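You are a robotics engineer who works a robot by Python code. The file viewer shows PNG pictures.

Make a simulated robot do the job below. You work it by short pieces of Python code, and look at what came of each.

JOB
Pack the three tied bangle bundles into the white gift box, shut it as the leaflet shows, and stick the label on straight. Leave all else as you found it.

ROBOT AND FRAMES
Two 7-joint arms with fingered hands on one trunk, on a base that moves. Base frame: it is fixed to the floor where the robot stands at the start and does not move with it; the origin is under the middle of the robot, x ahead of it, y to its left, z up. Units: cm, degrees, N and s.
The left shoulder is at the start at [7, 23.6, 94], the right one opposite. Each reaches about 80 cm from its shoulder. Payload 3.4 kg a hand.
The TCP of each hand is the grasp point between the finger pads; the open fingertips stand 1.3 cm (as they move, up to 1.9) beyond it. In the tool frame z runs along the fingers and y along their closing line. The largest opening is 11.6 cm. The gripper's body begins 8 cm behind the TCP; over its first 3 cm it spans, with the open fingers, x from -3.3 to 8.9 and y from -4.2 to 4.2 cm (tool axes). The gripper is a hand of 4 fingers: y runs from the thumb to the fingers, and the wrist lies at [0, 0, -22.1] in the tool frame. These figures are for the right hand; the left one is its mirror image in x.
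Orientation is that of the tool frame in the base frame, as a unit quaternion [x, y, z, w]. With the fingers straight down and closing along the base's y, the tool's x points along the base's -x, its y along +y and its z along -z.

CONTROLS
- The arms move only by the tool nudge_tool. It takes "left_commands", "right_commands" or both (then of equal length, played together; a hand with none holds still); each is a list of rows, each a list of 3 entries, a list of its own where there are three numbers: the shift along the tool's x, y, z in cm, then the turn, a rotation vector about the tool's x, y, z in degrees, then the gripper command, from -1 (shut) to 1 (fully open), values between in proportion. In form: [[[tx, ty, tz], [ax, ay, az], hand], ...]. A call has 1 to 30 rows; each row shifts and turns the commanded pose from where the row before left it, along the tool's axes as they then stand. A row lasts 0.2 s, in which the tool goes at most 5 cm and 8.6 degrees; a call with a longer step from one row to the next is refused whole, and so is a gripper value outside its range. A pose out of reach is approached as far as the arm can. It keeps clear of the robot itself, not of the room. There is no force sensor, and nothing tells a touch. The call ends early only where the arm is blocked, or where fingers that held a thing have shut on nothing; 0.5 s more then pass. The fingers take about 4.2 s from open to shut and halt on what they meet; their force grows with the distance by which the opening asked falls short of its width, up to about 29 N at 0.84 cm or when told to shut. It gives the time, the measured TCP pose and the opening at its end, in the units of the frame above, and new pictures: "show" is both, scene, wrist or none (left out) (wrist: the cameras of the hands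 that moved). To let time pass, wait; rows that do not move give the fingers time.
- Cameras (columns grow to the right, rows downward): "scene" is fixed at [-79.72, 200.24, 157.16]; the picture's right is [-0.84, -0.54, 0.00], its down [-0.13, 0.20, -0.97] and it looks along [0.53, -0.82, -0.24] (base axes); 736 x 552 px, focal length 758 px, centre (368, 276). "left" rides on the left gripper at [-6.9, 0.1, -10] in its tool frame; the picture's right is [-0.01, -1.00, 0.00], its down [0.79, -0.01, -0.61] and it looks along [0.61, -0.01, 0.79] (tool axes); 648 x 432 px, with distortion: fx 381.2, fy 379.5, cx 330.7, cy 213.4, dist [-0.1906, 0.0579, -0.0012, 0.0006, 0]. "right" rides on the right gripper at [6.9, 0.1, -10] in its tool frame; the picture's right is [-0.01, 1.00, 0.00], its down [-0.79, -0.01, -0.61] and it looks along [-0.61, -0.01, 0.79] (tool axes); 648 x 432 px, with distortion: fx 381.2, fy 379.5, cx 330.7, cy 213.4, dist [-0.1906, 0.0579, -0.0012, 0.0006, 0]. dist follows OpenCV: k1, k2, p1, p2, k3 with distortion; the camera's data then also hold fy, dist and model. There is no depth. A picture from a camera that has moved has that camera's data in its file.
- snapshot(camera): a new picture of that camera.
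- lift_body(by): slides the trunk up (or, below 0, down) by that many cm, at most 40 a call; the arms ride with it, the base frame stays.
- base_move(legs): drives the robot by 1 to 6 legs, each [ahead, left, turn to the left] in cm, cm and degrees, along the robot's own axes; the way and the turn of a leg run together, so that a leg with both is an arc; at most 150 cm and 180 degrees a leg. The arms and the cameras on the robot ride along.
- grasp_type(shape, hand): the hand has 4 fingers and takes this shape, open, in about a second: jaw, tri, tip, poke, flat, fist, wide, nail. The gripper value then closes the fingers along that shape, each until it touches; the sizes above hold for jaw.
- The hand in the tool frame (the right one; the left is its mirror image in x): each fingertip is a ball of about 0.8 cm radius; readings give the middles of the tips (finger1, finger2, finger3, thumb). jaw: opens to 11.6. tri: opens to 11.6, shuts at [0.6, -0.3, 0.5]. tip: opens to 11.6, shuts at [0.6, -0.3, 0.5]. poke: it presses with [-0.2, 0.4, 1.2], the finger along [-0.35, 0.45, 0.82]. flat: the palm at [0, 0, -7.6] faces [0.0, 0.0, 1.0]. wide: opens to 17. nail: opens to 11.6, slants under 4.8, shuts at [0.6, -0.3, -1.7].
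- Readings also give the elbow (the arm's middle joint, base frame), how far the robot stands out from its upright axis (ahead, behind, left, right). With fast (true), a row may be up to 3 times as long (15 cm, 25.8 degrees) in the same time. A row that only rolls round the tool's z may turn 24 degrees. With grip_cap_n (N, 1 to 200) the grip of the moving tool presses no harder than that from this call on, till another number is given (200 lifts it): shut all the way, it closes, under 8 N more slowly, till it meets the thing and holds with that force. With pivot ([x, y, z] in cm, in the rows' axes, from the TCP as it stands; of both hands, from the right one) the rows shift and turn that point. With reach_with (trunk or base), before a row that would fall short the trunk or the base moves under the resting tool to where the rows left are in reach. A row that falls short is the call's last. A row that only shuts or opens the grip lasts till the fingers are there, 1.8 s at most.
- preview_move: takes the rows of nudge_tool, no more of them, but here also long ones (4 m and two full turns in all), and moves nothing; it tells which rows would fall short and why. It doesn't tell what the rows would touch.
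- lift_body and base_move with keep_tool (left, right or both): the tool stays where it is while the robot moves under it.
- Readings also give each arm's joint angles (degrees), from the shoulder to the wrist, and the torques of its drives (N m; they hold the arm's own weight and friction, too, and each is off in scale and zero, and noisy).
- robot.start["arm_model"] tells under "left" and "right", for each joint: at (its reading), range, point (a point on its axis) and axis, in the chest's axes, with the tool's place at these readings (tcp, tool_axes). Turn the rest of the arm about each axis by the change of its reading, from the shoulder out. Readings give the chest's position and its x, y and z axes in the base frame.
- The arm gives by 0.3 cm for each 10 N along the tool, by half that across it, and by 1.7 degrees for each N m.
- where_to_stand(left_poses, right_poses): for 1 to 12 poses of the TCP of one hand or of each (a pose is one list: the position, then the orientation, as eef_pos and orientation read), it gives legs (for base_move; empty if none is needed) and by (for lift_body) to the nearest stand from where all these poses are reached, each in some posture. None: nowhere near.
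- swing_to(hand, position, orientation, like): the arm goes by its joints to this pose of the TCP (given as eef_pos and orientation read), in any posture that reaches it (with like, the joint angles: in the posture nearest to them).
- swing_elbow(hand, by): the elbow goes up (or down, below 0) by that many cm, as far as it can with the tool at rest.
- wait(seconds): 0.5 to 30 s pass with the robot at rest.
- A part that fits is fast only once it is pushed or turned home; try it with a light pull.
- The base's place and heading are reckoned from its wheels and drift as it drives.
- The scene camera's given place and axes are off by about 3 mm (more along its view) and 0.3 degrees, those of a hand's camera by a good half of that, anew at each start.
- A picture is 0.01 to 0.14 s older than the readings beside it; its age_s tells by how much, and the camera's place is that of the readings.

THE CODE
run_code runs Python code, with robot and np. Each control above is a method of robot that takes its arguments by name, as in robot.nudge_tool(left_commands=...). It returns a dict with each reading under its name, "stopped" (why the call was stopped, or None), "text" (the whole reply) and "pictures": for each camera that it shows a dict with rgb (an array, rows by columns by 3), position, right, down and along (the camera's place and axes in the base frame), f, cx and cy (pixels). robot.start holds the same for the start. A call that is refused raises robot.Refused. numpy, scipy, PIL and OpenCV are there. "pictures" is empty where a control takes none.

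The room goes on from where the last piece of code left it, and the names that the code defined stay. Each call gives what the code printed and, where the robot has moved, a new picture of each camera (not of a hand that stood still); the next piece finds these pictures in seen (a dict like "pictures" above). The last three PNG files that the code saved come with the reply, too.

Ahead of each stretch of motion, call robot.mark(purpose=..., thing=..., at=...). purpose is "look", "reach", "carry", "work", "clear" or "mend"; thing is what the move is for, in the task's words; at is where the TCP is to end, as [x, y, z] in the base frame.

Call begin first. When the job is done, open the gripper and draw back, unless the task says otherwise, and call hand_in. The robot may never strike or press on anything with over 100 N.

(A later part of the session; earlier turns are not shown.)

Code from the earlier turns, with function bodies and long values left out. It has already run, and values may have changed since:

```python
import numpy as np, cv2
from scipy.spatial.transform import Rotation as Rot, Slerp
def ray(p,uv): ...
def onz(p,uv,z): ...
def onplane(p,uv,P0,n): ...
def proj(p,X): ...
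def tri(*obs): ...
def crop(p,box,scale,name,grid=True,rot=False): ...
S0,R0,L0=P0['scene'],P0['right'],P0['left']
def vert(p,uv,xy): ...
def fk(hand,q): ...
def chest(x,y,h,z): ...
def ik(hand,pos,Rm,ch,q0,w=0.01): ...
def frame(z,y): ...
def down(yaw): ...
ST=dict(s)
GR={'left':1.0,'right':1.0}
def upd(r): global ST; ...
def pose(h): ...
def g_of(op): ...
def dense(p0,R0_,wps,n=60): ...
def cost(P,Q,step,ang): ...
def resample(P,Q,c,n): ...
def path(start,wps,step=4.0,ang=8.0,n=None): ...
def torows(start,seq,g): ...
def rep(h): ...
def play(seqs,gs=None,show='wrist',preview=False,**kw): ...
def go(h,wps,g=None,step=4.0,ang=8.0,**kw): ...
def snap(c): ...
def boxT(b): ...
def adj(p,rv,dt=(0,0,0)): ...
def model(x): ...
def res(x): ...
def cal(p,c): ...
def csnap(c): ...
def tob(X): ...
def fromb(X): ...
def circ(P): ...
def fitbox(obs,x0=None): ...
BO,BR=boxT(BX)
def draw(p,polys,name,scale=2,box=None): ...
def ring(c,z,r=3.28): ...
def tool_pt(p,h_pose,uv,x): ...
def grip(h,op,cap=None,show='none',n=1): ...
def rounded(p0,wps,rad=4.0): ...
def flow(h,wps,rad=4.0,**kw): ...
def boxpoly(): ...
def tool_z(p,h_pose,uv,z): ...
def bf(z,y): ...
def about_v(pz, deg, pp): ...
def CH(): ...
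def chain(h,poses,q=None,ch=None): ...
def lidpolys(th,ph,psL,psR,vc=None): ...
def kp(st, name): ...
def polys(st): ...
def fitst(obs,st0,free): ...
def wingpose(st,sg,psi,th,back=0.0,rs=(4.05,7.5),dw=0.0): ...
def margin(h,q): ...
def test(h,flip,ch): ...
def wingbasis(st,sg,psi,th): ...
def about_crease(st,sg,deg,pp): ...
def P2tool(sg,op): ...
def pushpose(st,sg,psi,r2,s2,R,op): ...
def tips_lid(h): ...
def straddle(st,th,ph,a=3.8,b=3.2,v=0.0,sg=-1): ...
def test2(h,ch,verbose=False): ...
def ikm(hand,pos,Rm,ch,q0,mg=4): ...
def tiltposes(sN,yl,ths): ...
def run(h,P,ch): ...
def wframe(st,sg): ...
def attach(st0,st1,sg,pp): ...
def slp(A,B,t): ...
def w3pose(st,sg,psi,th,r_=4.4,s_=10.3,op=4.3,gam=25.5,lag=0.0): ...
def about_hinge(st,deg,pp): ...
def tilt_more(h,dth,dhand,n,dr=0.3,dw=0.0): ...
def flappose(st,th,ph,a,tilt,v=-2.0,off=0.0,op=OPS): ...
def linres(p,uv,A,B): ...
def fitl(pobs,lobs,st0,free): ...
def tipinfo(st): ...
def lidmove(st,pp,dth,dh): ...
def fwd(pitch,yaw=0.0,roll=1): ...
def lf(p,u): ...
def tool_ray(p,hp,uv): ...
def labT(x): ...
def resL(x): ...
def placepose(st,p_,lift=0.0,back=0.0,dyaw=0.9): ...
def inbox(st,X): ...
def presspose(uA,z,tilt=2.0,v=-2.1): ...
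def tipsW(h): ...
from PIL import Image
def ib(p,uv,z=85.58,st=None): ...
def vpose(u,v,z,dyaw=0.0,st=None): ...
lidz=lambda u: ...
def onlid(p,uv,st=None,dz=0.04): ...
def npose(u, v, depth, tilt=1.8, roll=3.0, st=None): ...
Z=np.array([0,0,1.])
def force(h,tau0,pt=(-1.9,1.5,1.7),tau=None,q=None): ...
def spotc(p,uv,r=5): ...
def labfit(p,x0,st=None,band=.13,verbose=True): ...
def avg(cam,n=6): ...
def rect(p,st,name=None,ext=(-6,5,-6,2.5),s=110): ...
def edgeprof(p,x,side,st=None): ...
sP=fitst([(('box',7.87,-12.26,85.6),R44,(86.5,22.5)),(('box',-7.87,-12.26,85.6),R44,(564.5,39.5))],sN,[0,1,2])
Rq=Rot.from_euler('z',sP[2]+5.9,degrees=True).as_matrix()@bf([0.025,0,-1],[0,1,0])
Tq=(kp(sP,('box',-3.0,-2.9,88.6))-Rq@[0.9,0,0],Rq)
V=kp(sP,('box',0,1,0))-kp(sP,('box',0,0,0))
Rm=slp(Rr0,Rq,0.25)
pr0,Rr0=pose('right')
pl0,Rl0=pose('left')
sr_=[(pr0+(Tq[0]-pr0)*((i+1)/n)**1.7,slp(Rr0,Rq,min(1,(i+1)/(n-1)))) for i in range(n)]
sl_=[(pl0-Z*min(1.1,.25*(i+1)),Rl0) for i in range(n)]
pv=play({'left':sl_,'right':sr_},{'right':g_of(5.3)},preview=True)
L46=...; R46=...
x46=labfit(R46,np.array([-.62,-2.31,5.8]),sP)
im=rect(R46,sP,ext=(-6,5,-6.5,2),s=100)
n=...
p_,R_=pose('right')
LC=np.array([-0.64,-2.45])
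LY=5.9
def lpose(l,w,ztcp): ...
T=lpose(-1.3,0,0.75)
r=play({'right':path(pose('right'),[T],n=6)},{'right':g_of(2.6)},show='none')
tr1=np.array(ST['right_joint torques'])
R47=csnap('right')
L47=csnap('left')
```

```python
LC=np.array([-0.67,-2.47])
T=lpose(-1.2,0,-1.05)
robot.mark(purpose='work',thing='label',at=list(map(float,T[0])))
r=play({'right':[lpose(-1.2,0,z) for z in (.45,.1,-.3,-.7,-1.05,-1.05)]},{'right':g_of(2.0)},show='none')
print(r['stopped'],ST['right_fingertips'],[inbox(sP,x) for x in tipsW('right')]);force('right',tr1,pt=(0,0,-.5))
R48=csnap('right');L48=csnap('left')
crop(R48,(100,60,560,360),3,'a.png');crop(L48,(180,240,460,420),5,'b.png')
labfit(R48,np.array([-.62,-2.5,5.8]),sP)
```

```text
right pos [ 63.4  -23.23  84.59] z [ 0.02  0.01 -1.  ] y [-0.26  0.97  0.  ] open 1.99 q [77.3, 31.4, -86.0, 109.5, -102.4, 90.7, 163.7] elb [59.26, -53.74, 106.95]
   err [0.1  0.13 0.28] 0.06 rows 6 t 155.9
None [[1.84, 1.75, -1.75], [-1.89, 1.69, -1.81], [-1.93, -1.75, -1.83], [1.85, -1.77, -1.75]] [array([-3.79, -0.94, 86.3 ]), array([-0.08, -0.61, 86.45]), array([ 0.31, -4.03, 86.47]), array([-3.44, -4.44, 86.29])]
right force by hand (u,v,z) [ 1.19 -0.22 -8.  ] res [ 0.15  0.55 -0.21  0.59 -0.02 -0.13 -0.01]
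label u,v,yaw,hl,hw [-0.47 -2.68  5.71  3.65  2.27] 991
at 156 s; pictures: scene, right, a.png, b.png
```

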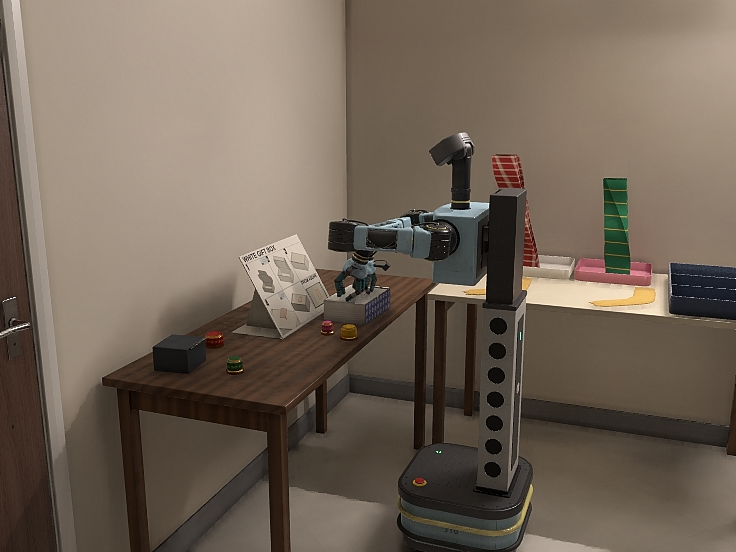

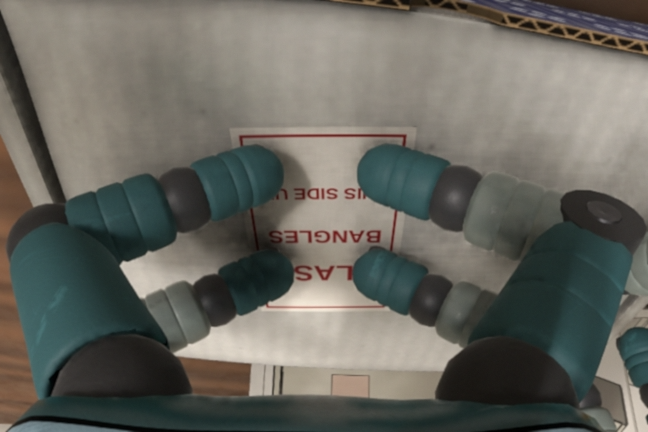

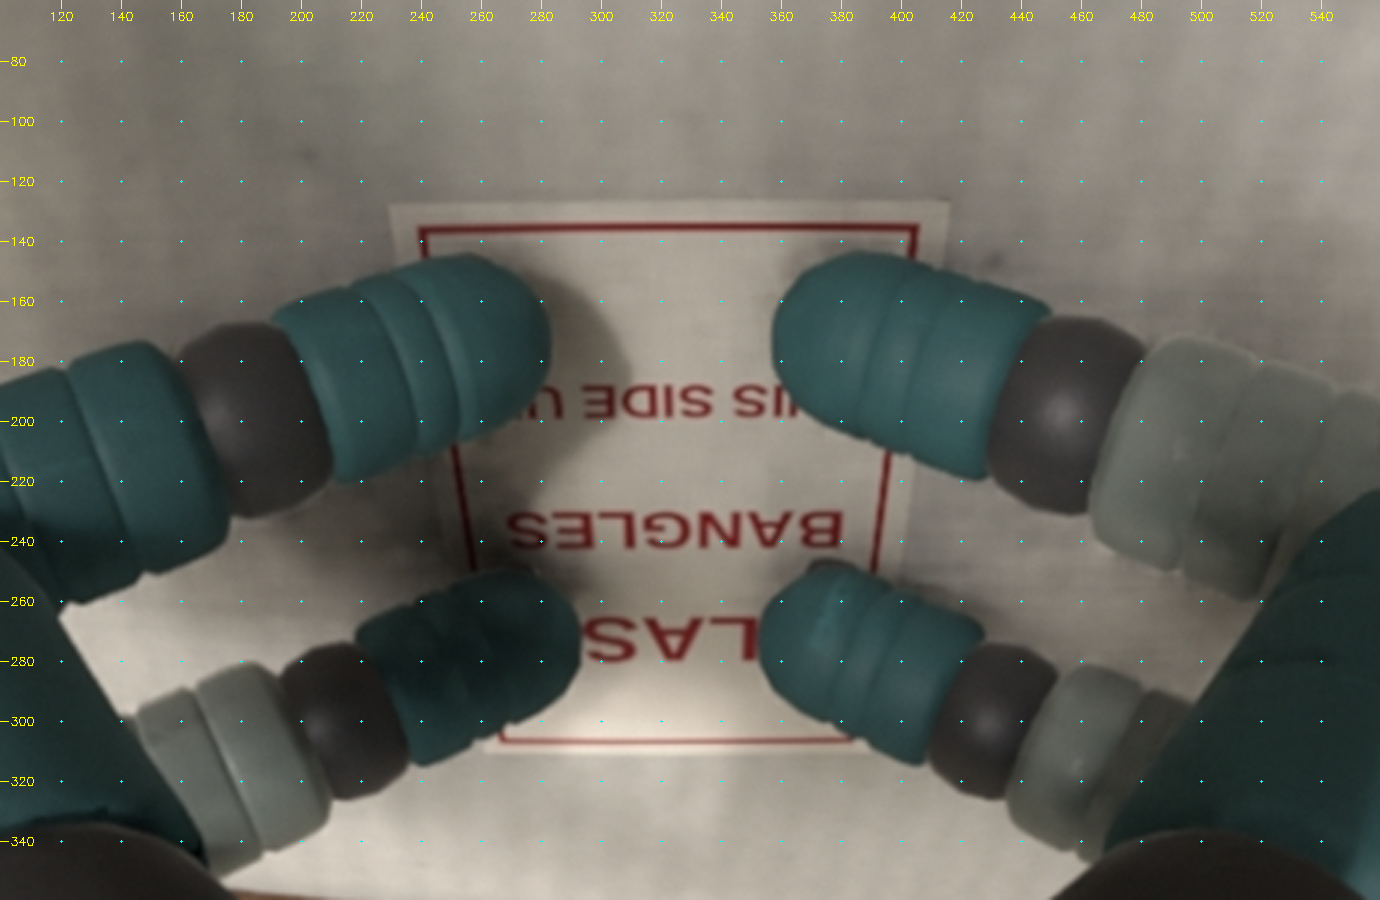

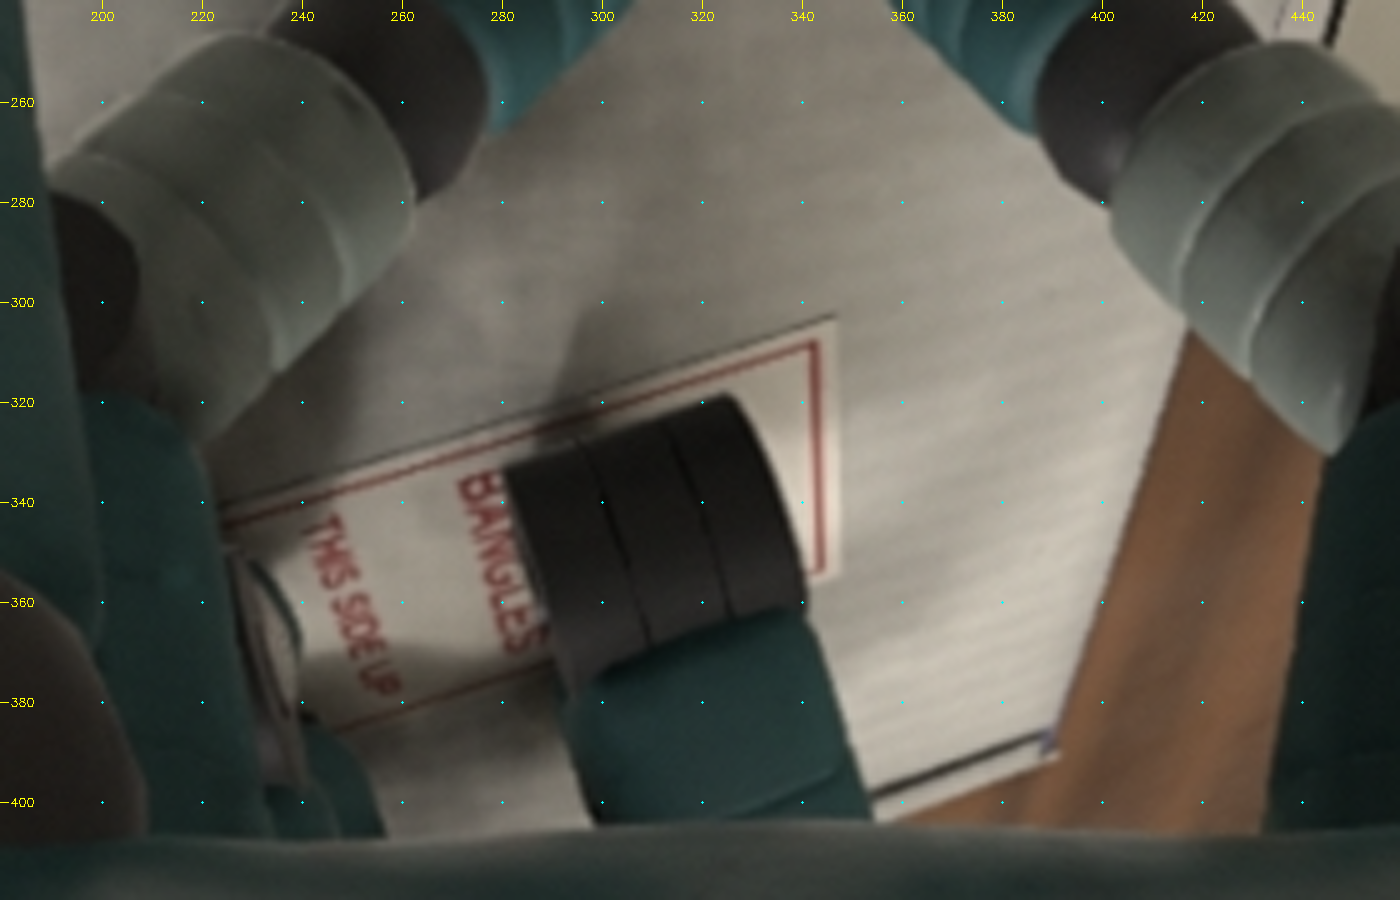

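```python
cmd=T
def runseq(pts,gs):
    global cmd
    seq=[lpose(*p) for p in pts]
    robot.mark(purpose='work',thing='label',at=list(map(float,seq[-1][0])))
    r=upd(robot.nudge_tool(right_commands=torows(cmd,seq,[g_of(g) for g in gs])));cmd=seq[-1];GR['right']=g_of(gs[-1])
    print(r['stopped'],r['time_s'],[inbox(sP,x) for x in tipsW('right')],pose('right')[0]-cmd[0]);F,_=force('right',tr1,pt=(0,0,-.5));return r,F
pts=[(-1.2,0,-1.4),(-1.2,0,-1.4),(-1.2,0,-1.4),(-1.2,0,-.7),(-1.1,0,-.1),(-.15,0,.1),(.8,0,-.1),(.9,0,-.6),(.9,0,-1.05),(.9,0,-1.4),(.9,0,-1.4)]
r,F=runseq(pts,[2.0]*len(pts))
R49=csnap('right');crop(R49,(100,20,560,360),3,'a.png')
if not r['stopped'] and -32<F[2]<-10:
    pts=[(.9,0,-.7),(.9,0,-.1),(.9,-.15,.05),(.9,-.35,.05),(.9,-.5,0),(.9,-.5,-.2),(.9,-.5,-.6),(.9,-.5,-1.05),(.9,-.5,-1.4),(.9,-.5,-1.4),(.9,-.5,-1.4),
         (.9,-.5,-.7),(.8,-.5,-.1),(-.15,-.5,.1),(-1.1,-.5,-.1),(-1.2,-.5,-.6),(-1.2,-.5,-1.05),(-1.2,-.5,-1.4),(-1.2,-.5,-1.4)]
    r,F=runseq(pts,[2.0]+[0.3]*(len(pts)-1))
    R50=csnap('right');crop(R50,(100,20,560,360),3,'b.png')
```

```text
None 158.7 [array([-1.64, -0.69, 86.37]), array([ 2.12, -0.31, 86.45]), array([ 2.45, -3.88, 86.49]), array([-1.21, -4.27, 86.37])] [0.22 0.08 0.61]
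right force by hand (u,v,z) [ -0.63   0.02 -13.89] res [ 0.54 -0.37 -0.63 -0.03 -0.02  0.03  0.02]
None 163.1 [array([-3.81, -2.26, 86.24]), array([-0.06, -1.77, 86.37]), array([ 0.24, -3.61, 86.47]), array([-3.56, -3.98, 86.23])] [0.01 0.19 0.56]
right force by hand (u,v,z) [  1.26   0.64 -14.57] res [ 0.36 -0.18 -0.44  0.18 -0.05  0.01  0.01]
at 163 s; pictures: scene, right, a.png, b.png
```

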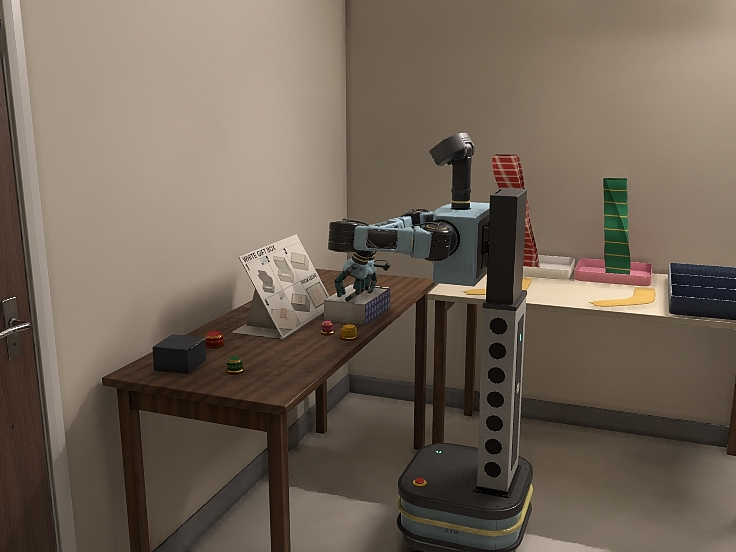

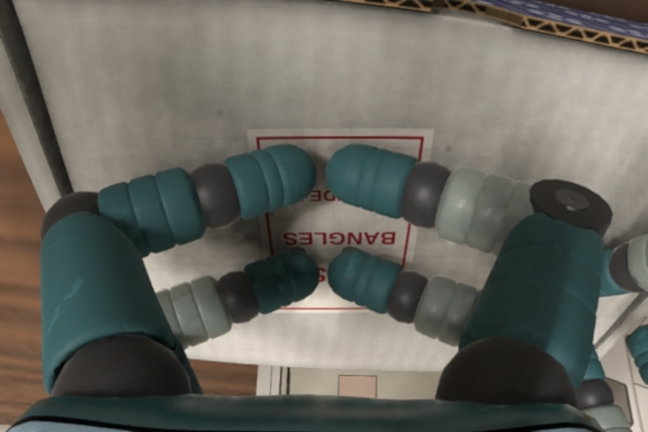

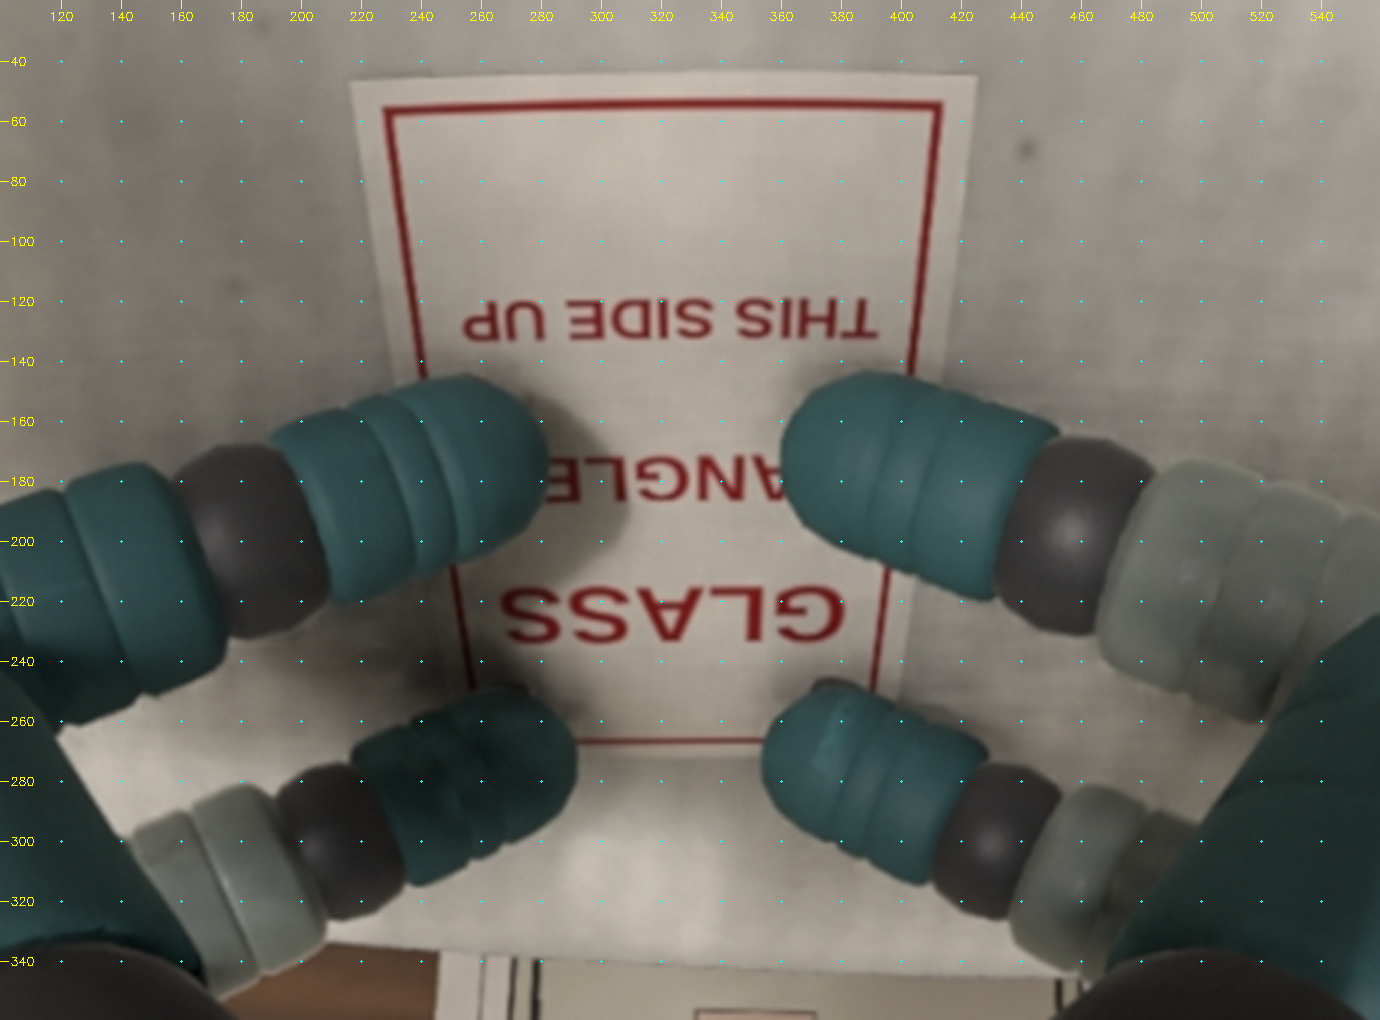

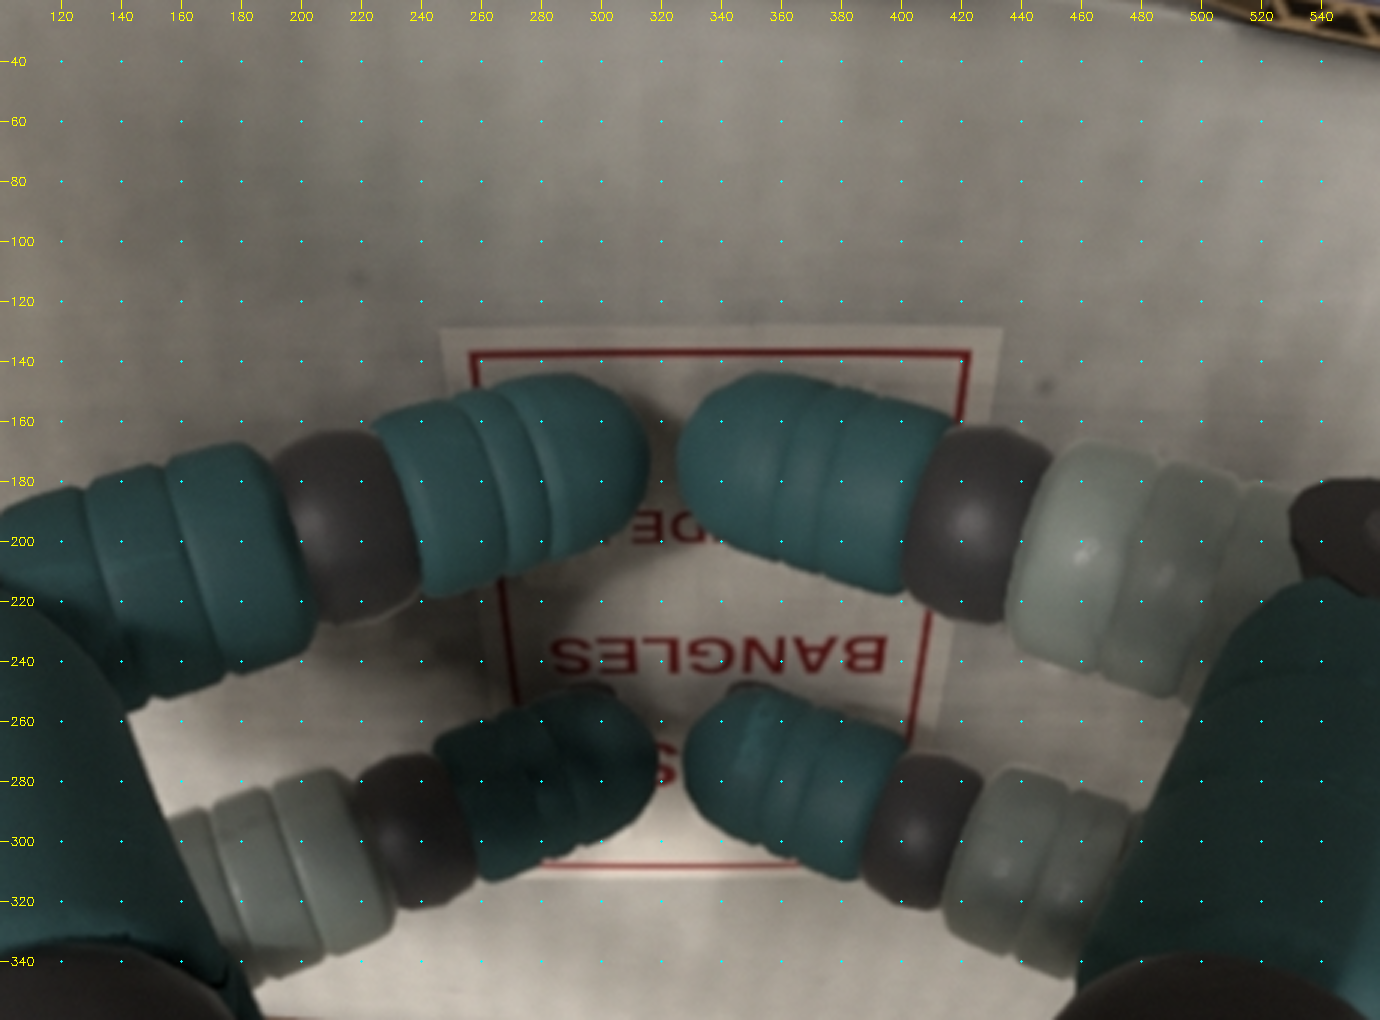

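```python
pr0,Rr0=pose('right');pl0,Rl0=pose('left')
Rend=BR@Rot.from_euler('z',20,degrees=True).as_matrix()@frame([0.17,0,-1],[0,1,0])
ER=(fromb([-6,-7,99]),Rend);EL=(fromb([-3,20,99]),fwd(68,0))
n=16
sr_=path(pose('right'),rounded(pose('right'),[(pr0+Z*6.5,Rr0),ER],3),n=n)
sl_=path(pose('left'),rounded(pose('left'),[(pl0+Z*5,Rl0),EL],2.5),n=n)
gs={'right':[GR['right']]*2+[1.0]*(n-2),'left':[GR['left']]*2+[1.0]*(n-2)}
pv=play({'left':sl_,'right':sr_},gs,preview=True)
if 'every row is in reach' in pv['text']:
    robot.mark(purpose='clear',thing='label',at=list(map(float,ER[0])))
    r=play({'left':sl_,'right':sr_},gs,show='none');print(r['stopped'])
    R51=csnap('right');L51=csnap('left');S51=csnap('scene')
    crop(R51,(0,0,648,432),2,'a.png');crop(L51,(0,0,648,432),2,'b.png')
    A=cv2.resize(S0['rgb'][220:420,90:450],None,fx=3,fy=3,interpolation=cv2.INTER_CUBIC);B=cv2.resize(S51['rgb'][220:420,90:450],None,fx=3,fy=3,interpolation=cv2.INTER_CUBIC)
    Image.fromarray(np.vstack([A,B])).save('c.png')
```

```text
16 rows; every row is in reach
left fingertips at the last pose, as now bent (base frame): [[57.3, -3.3, 97.9], [58.1, -7.0, 97.9], [60.9, -6.4, 99.0], [60.2, -2.7, 99.1]]
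right fingertips at the last pose, as now bent (base frame): [[59.2, -32.5, 99.9], [62.4, -30.5, 100.5], [63.3, -32.1, 100.6], [60.1, -34.0, 99.9]]
left pos [58.91 -4.77 98.77] z [ 0.37  0.07 -0.93] y [-0.91 -0.18 -0.37] open 11.58 q [108.6, 49.4, -91.9, 133.4, -94.8, 88.3, 84.2] elb [38.87, 21.47, 118.05]
   err [ 0.02  0.09 -0.23] 0.29 rows 16 t 167.3
right pos [ 61.47 -32.02  98.42] z [ 0.14  0.08 -0.99] y [-0.52  0.85  0.  ] open 11.61 q [88.5, 53.5, -70.9, 131.1, -86.9, 98.9, 147.1] elb [55.09, -63.23, 112.57]
   err [ 0.09 -0.11 -0.58] 0.46 rows 16 t 167.3
None
at 167 s; pictures: scene, right, left, a.png, b.png, c.png
```

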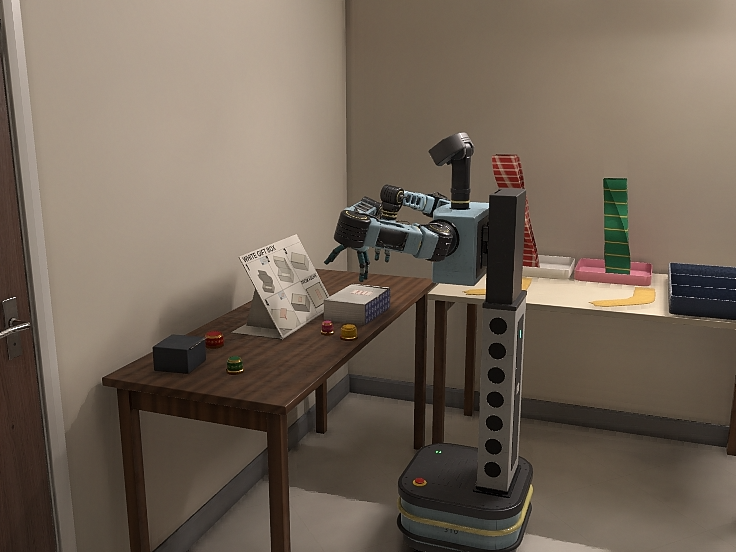

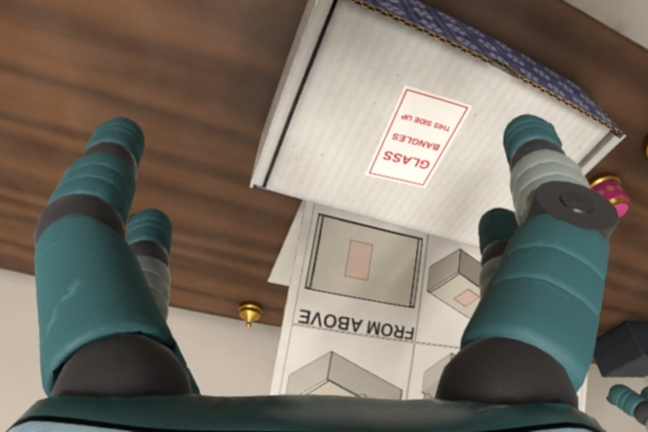

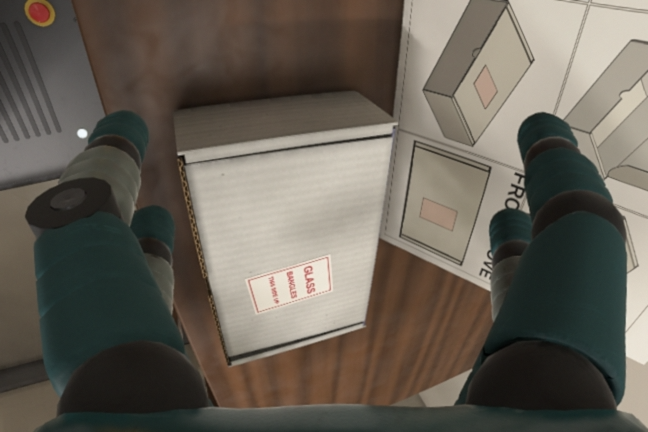

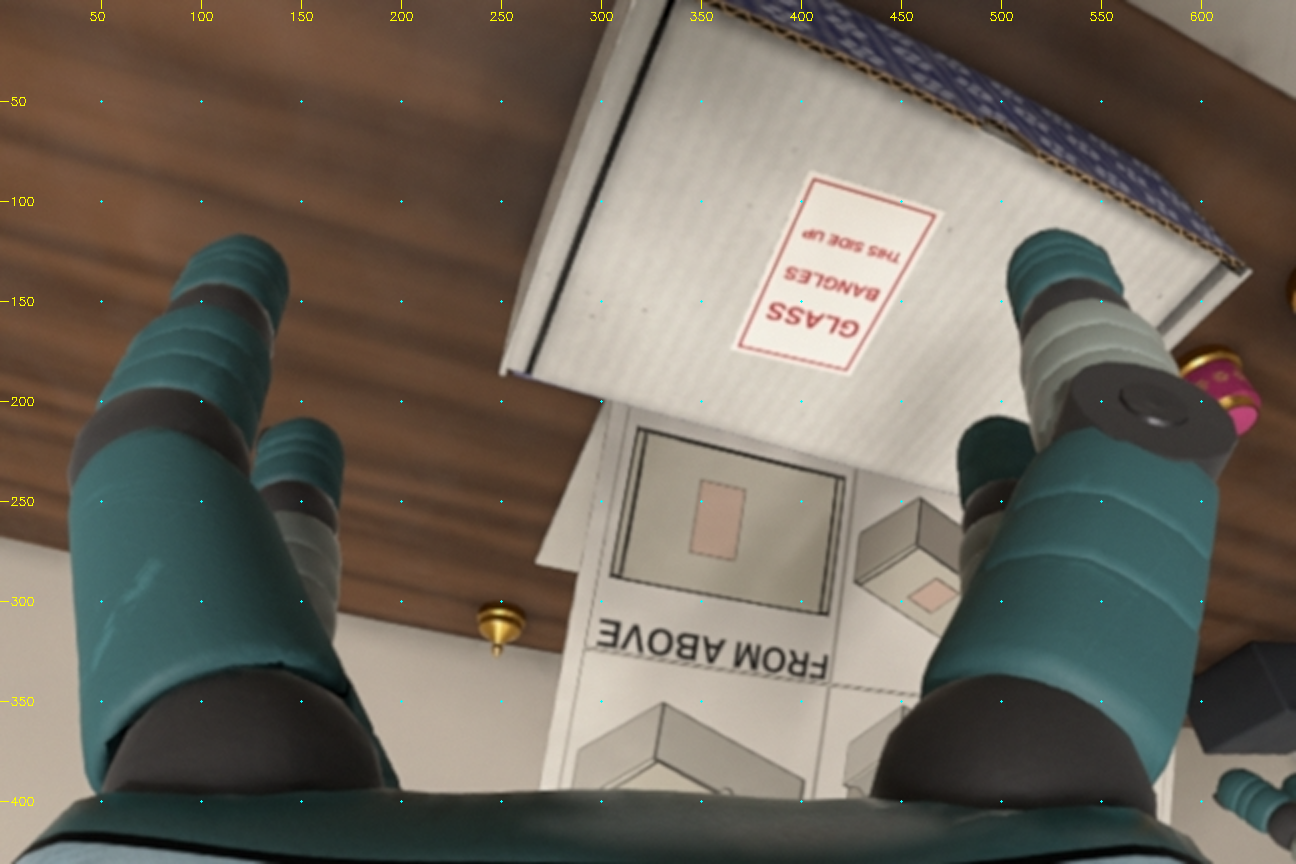

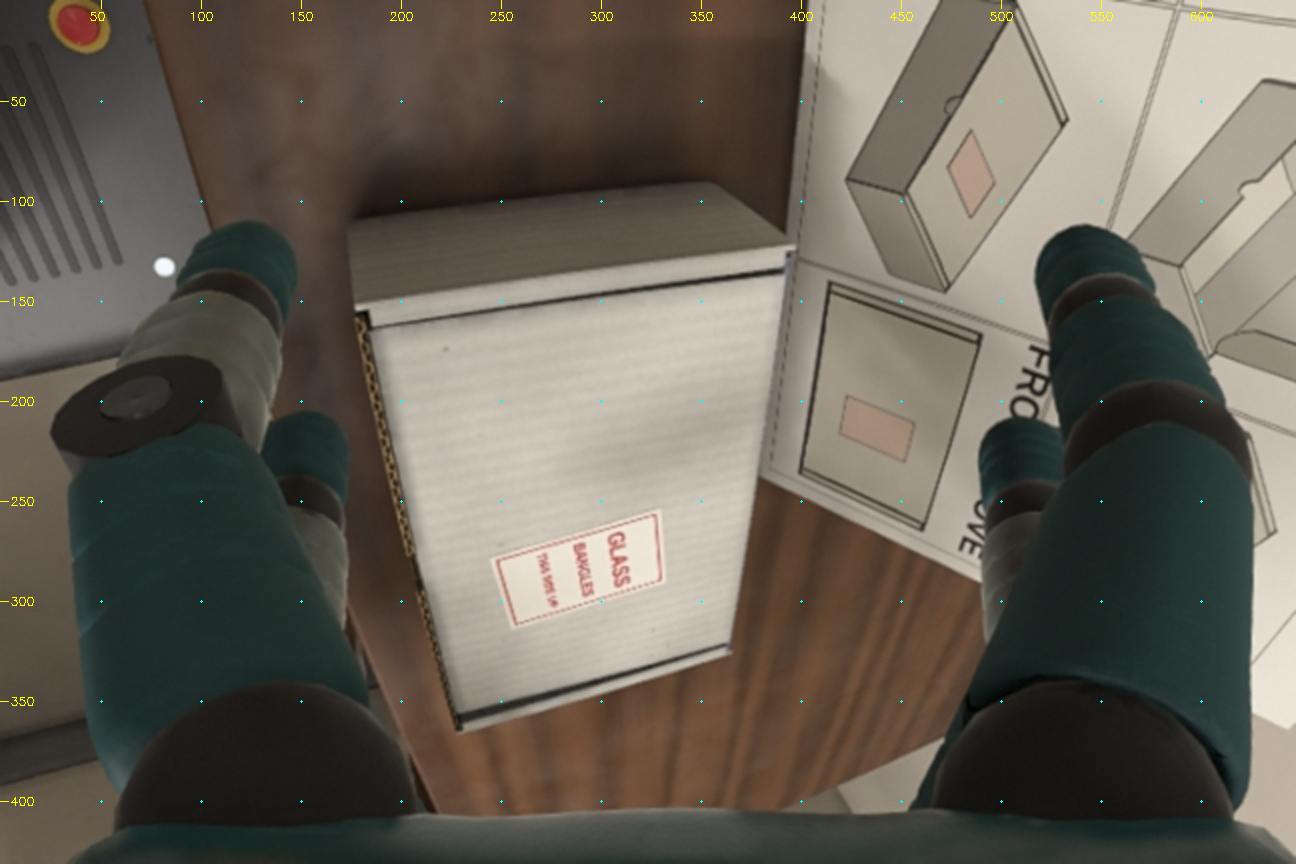

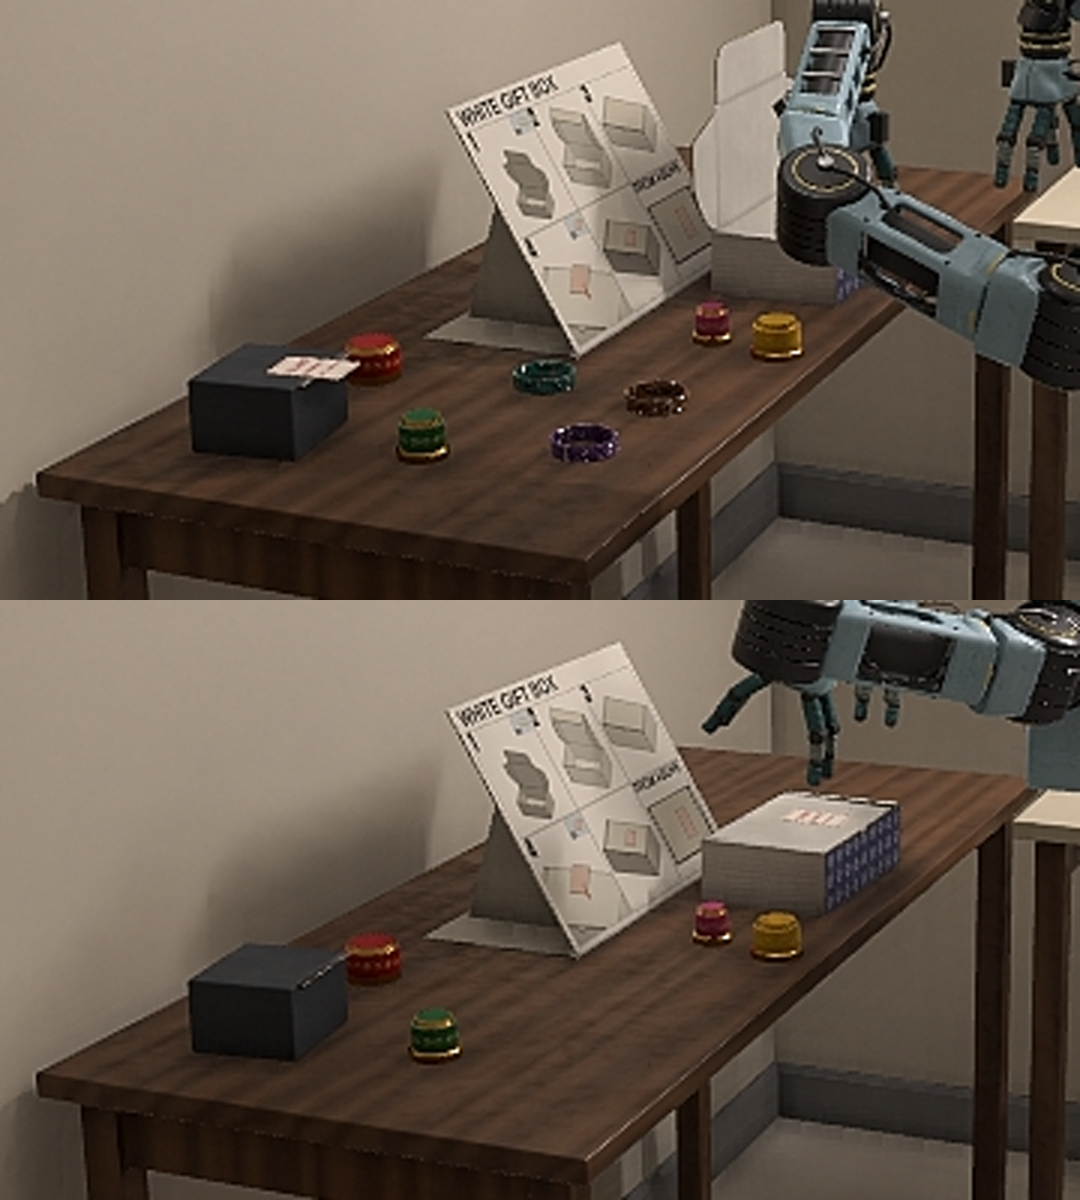

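```python
sE=fitst([(('box',7.87,12.3,85.6),L51,(398.5,122.5)),(('box',-7.87,12.3,85.6),L51,(177.5,153.5)),(('box',-7.87,-12.3,85.6),L51,(227.5,365.5)),(('box',7.87,-12.3,85.6),L51,(366.5,327))],sP,[0,1,2])
P=np.array([onlid(L51,u,sE) for u in [(328,257.5),(329.7,289),(257.7,312),(248,280)]]);print(P.mean(0),[np.degrees(np.arctan2(*(a-b_)[[1,0]])) for a,b_ in ((P[0],P[3]),(P[1],P[2]))],[np.degrees(np.arctan2(-(a-b_)[0],(a-b_)[1])) for a,b_ in ((P[0],P[1]),(P[3],P[2]))])
sE2=fitst([(('box',7.87,-12.3,85.6),R51,(249,187)),(('box',-7.87,12.3,85.6),R51,(626,135))],sP,[0,1,2])
labfit(R51,np.array([-.62,-2.4,5.8]),sE2)
print([inbox(sE,x) for x in tipsW('left')],[inbox(sE,x) for x in tipsW('right')])
```

```text
state [-0.38  3.15 -2.4  90.   90.   90.   90.  ] res [-0.9  0.2  0.6 -0.5  0.9  1.1 -1.2 -1.3]
[-0.63 -2.44 85.43] [np.float64(4.473511804861066), np.float64(6.154909286137615)] [np.float64(4.673631028769003), np.float64(5.870797507671799)]
state [-0.44  3.28 -2.28 90.   90.   90.   90.  ] res [ 0.1 -0.1 -0.2 -0.1]
label u,v,yaw,hl,hw [-0.65 -2.36  5.93  3.55  2.23] 90
[array([-9.29, 18.52, 95.88]), array([-9.18, 14.76, 95.88]), array([  3.02,  15.14, 100.82]), array([  2.9 ,  18.94, 100.76])] [array([-9.29, -4.99, 97.65]), array([-5.82, -3.68, 98.36]), array([ -0.79, -15.81,  98.2 ]), array([ -4.34, -17.29,  97.56])]
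at 167 s; pictures: none, as the robot has not moved
```

Request:
hand_in()

```text
Handed in.
```

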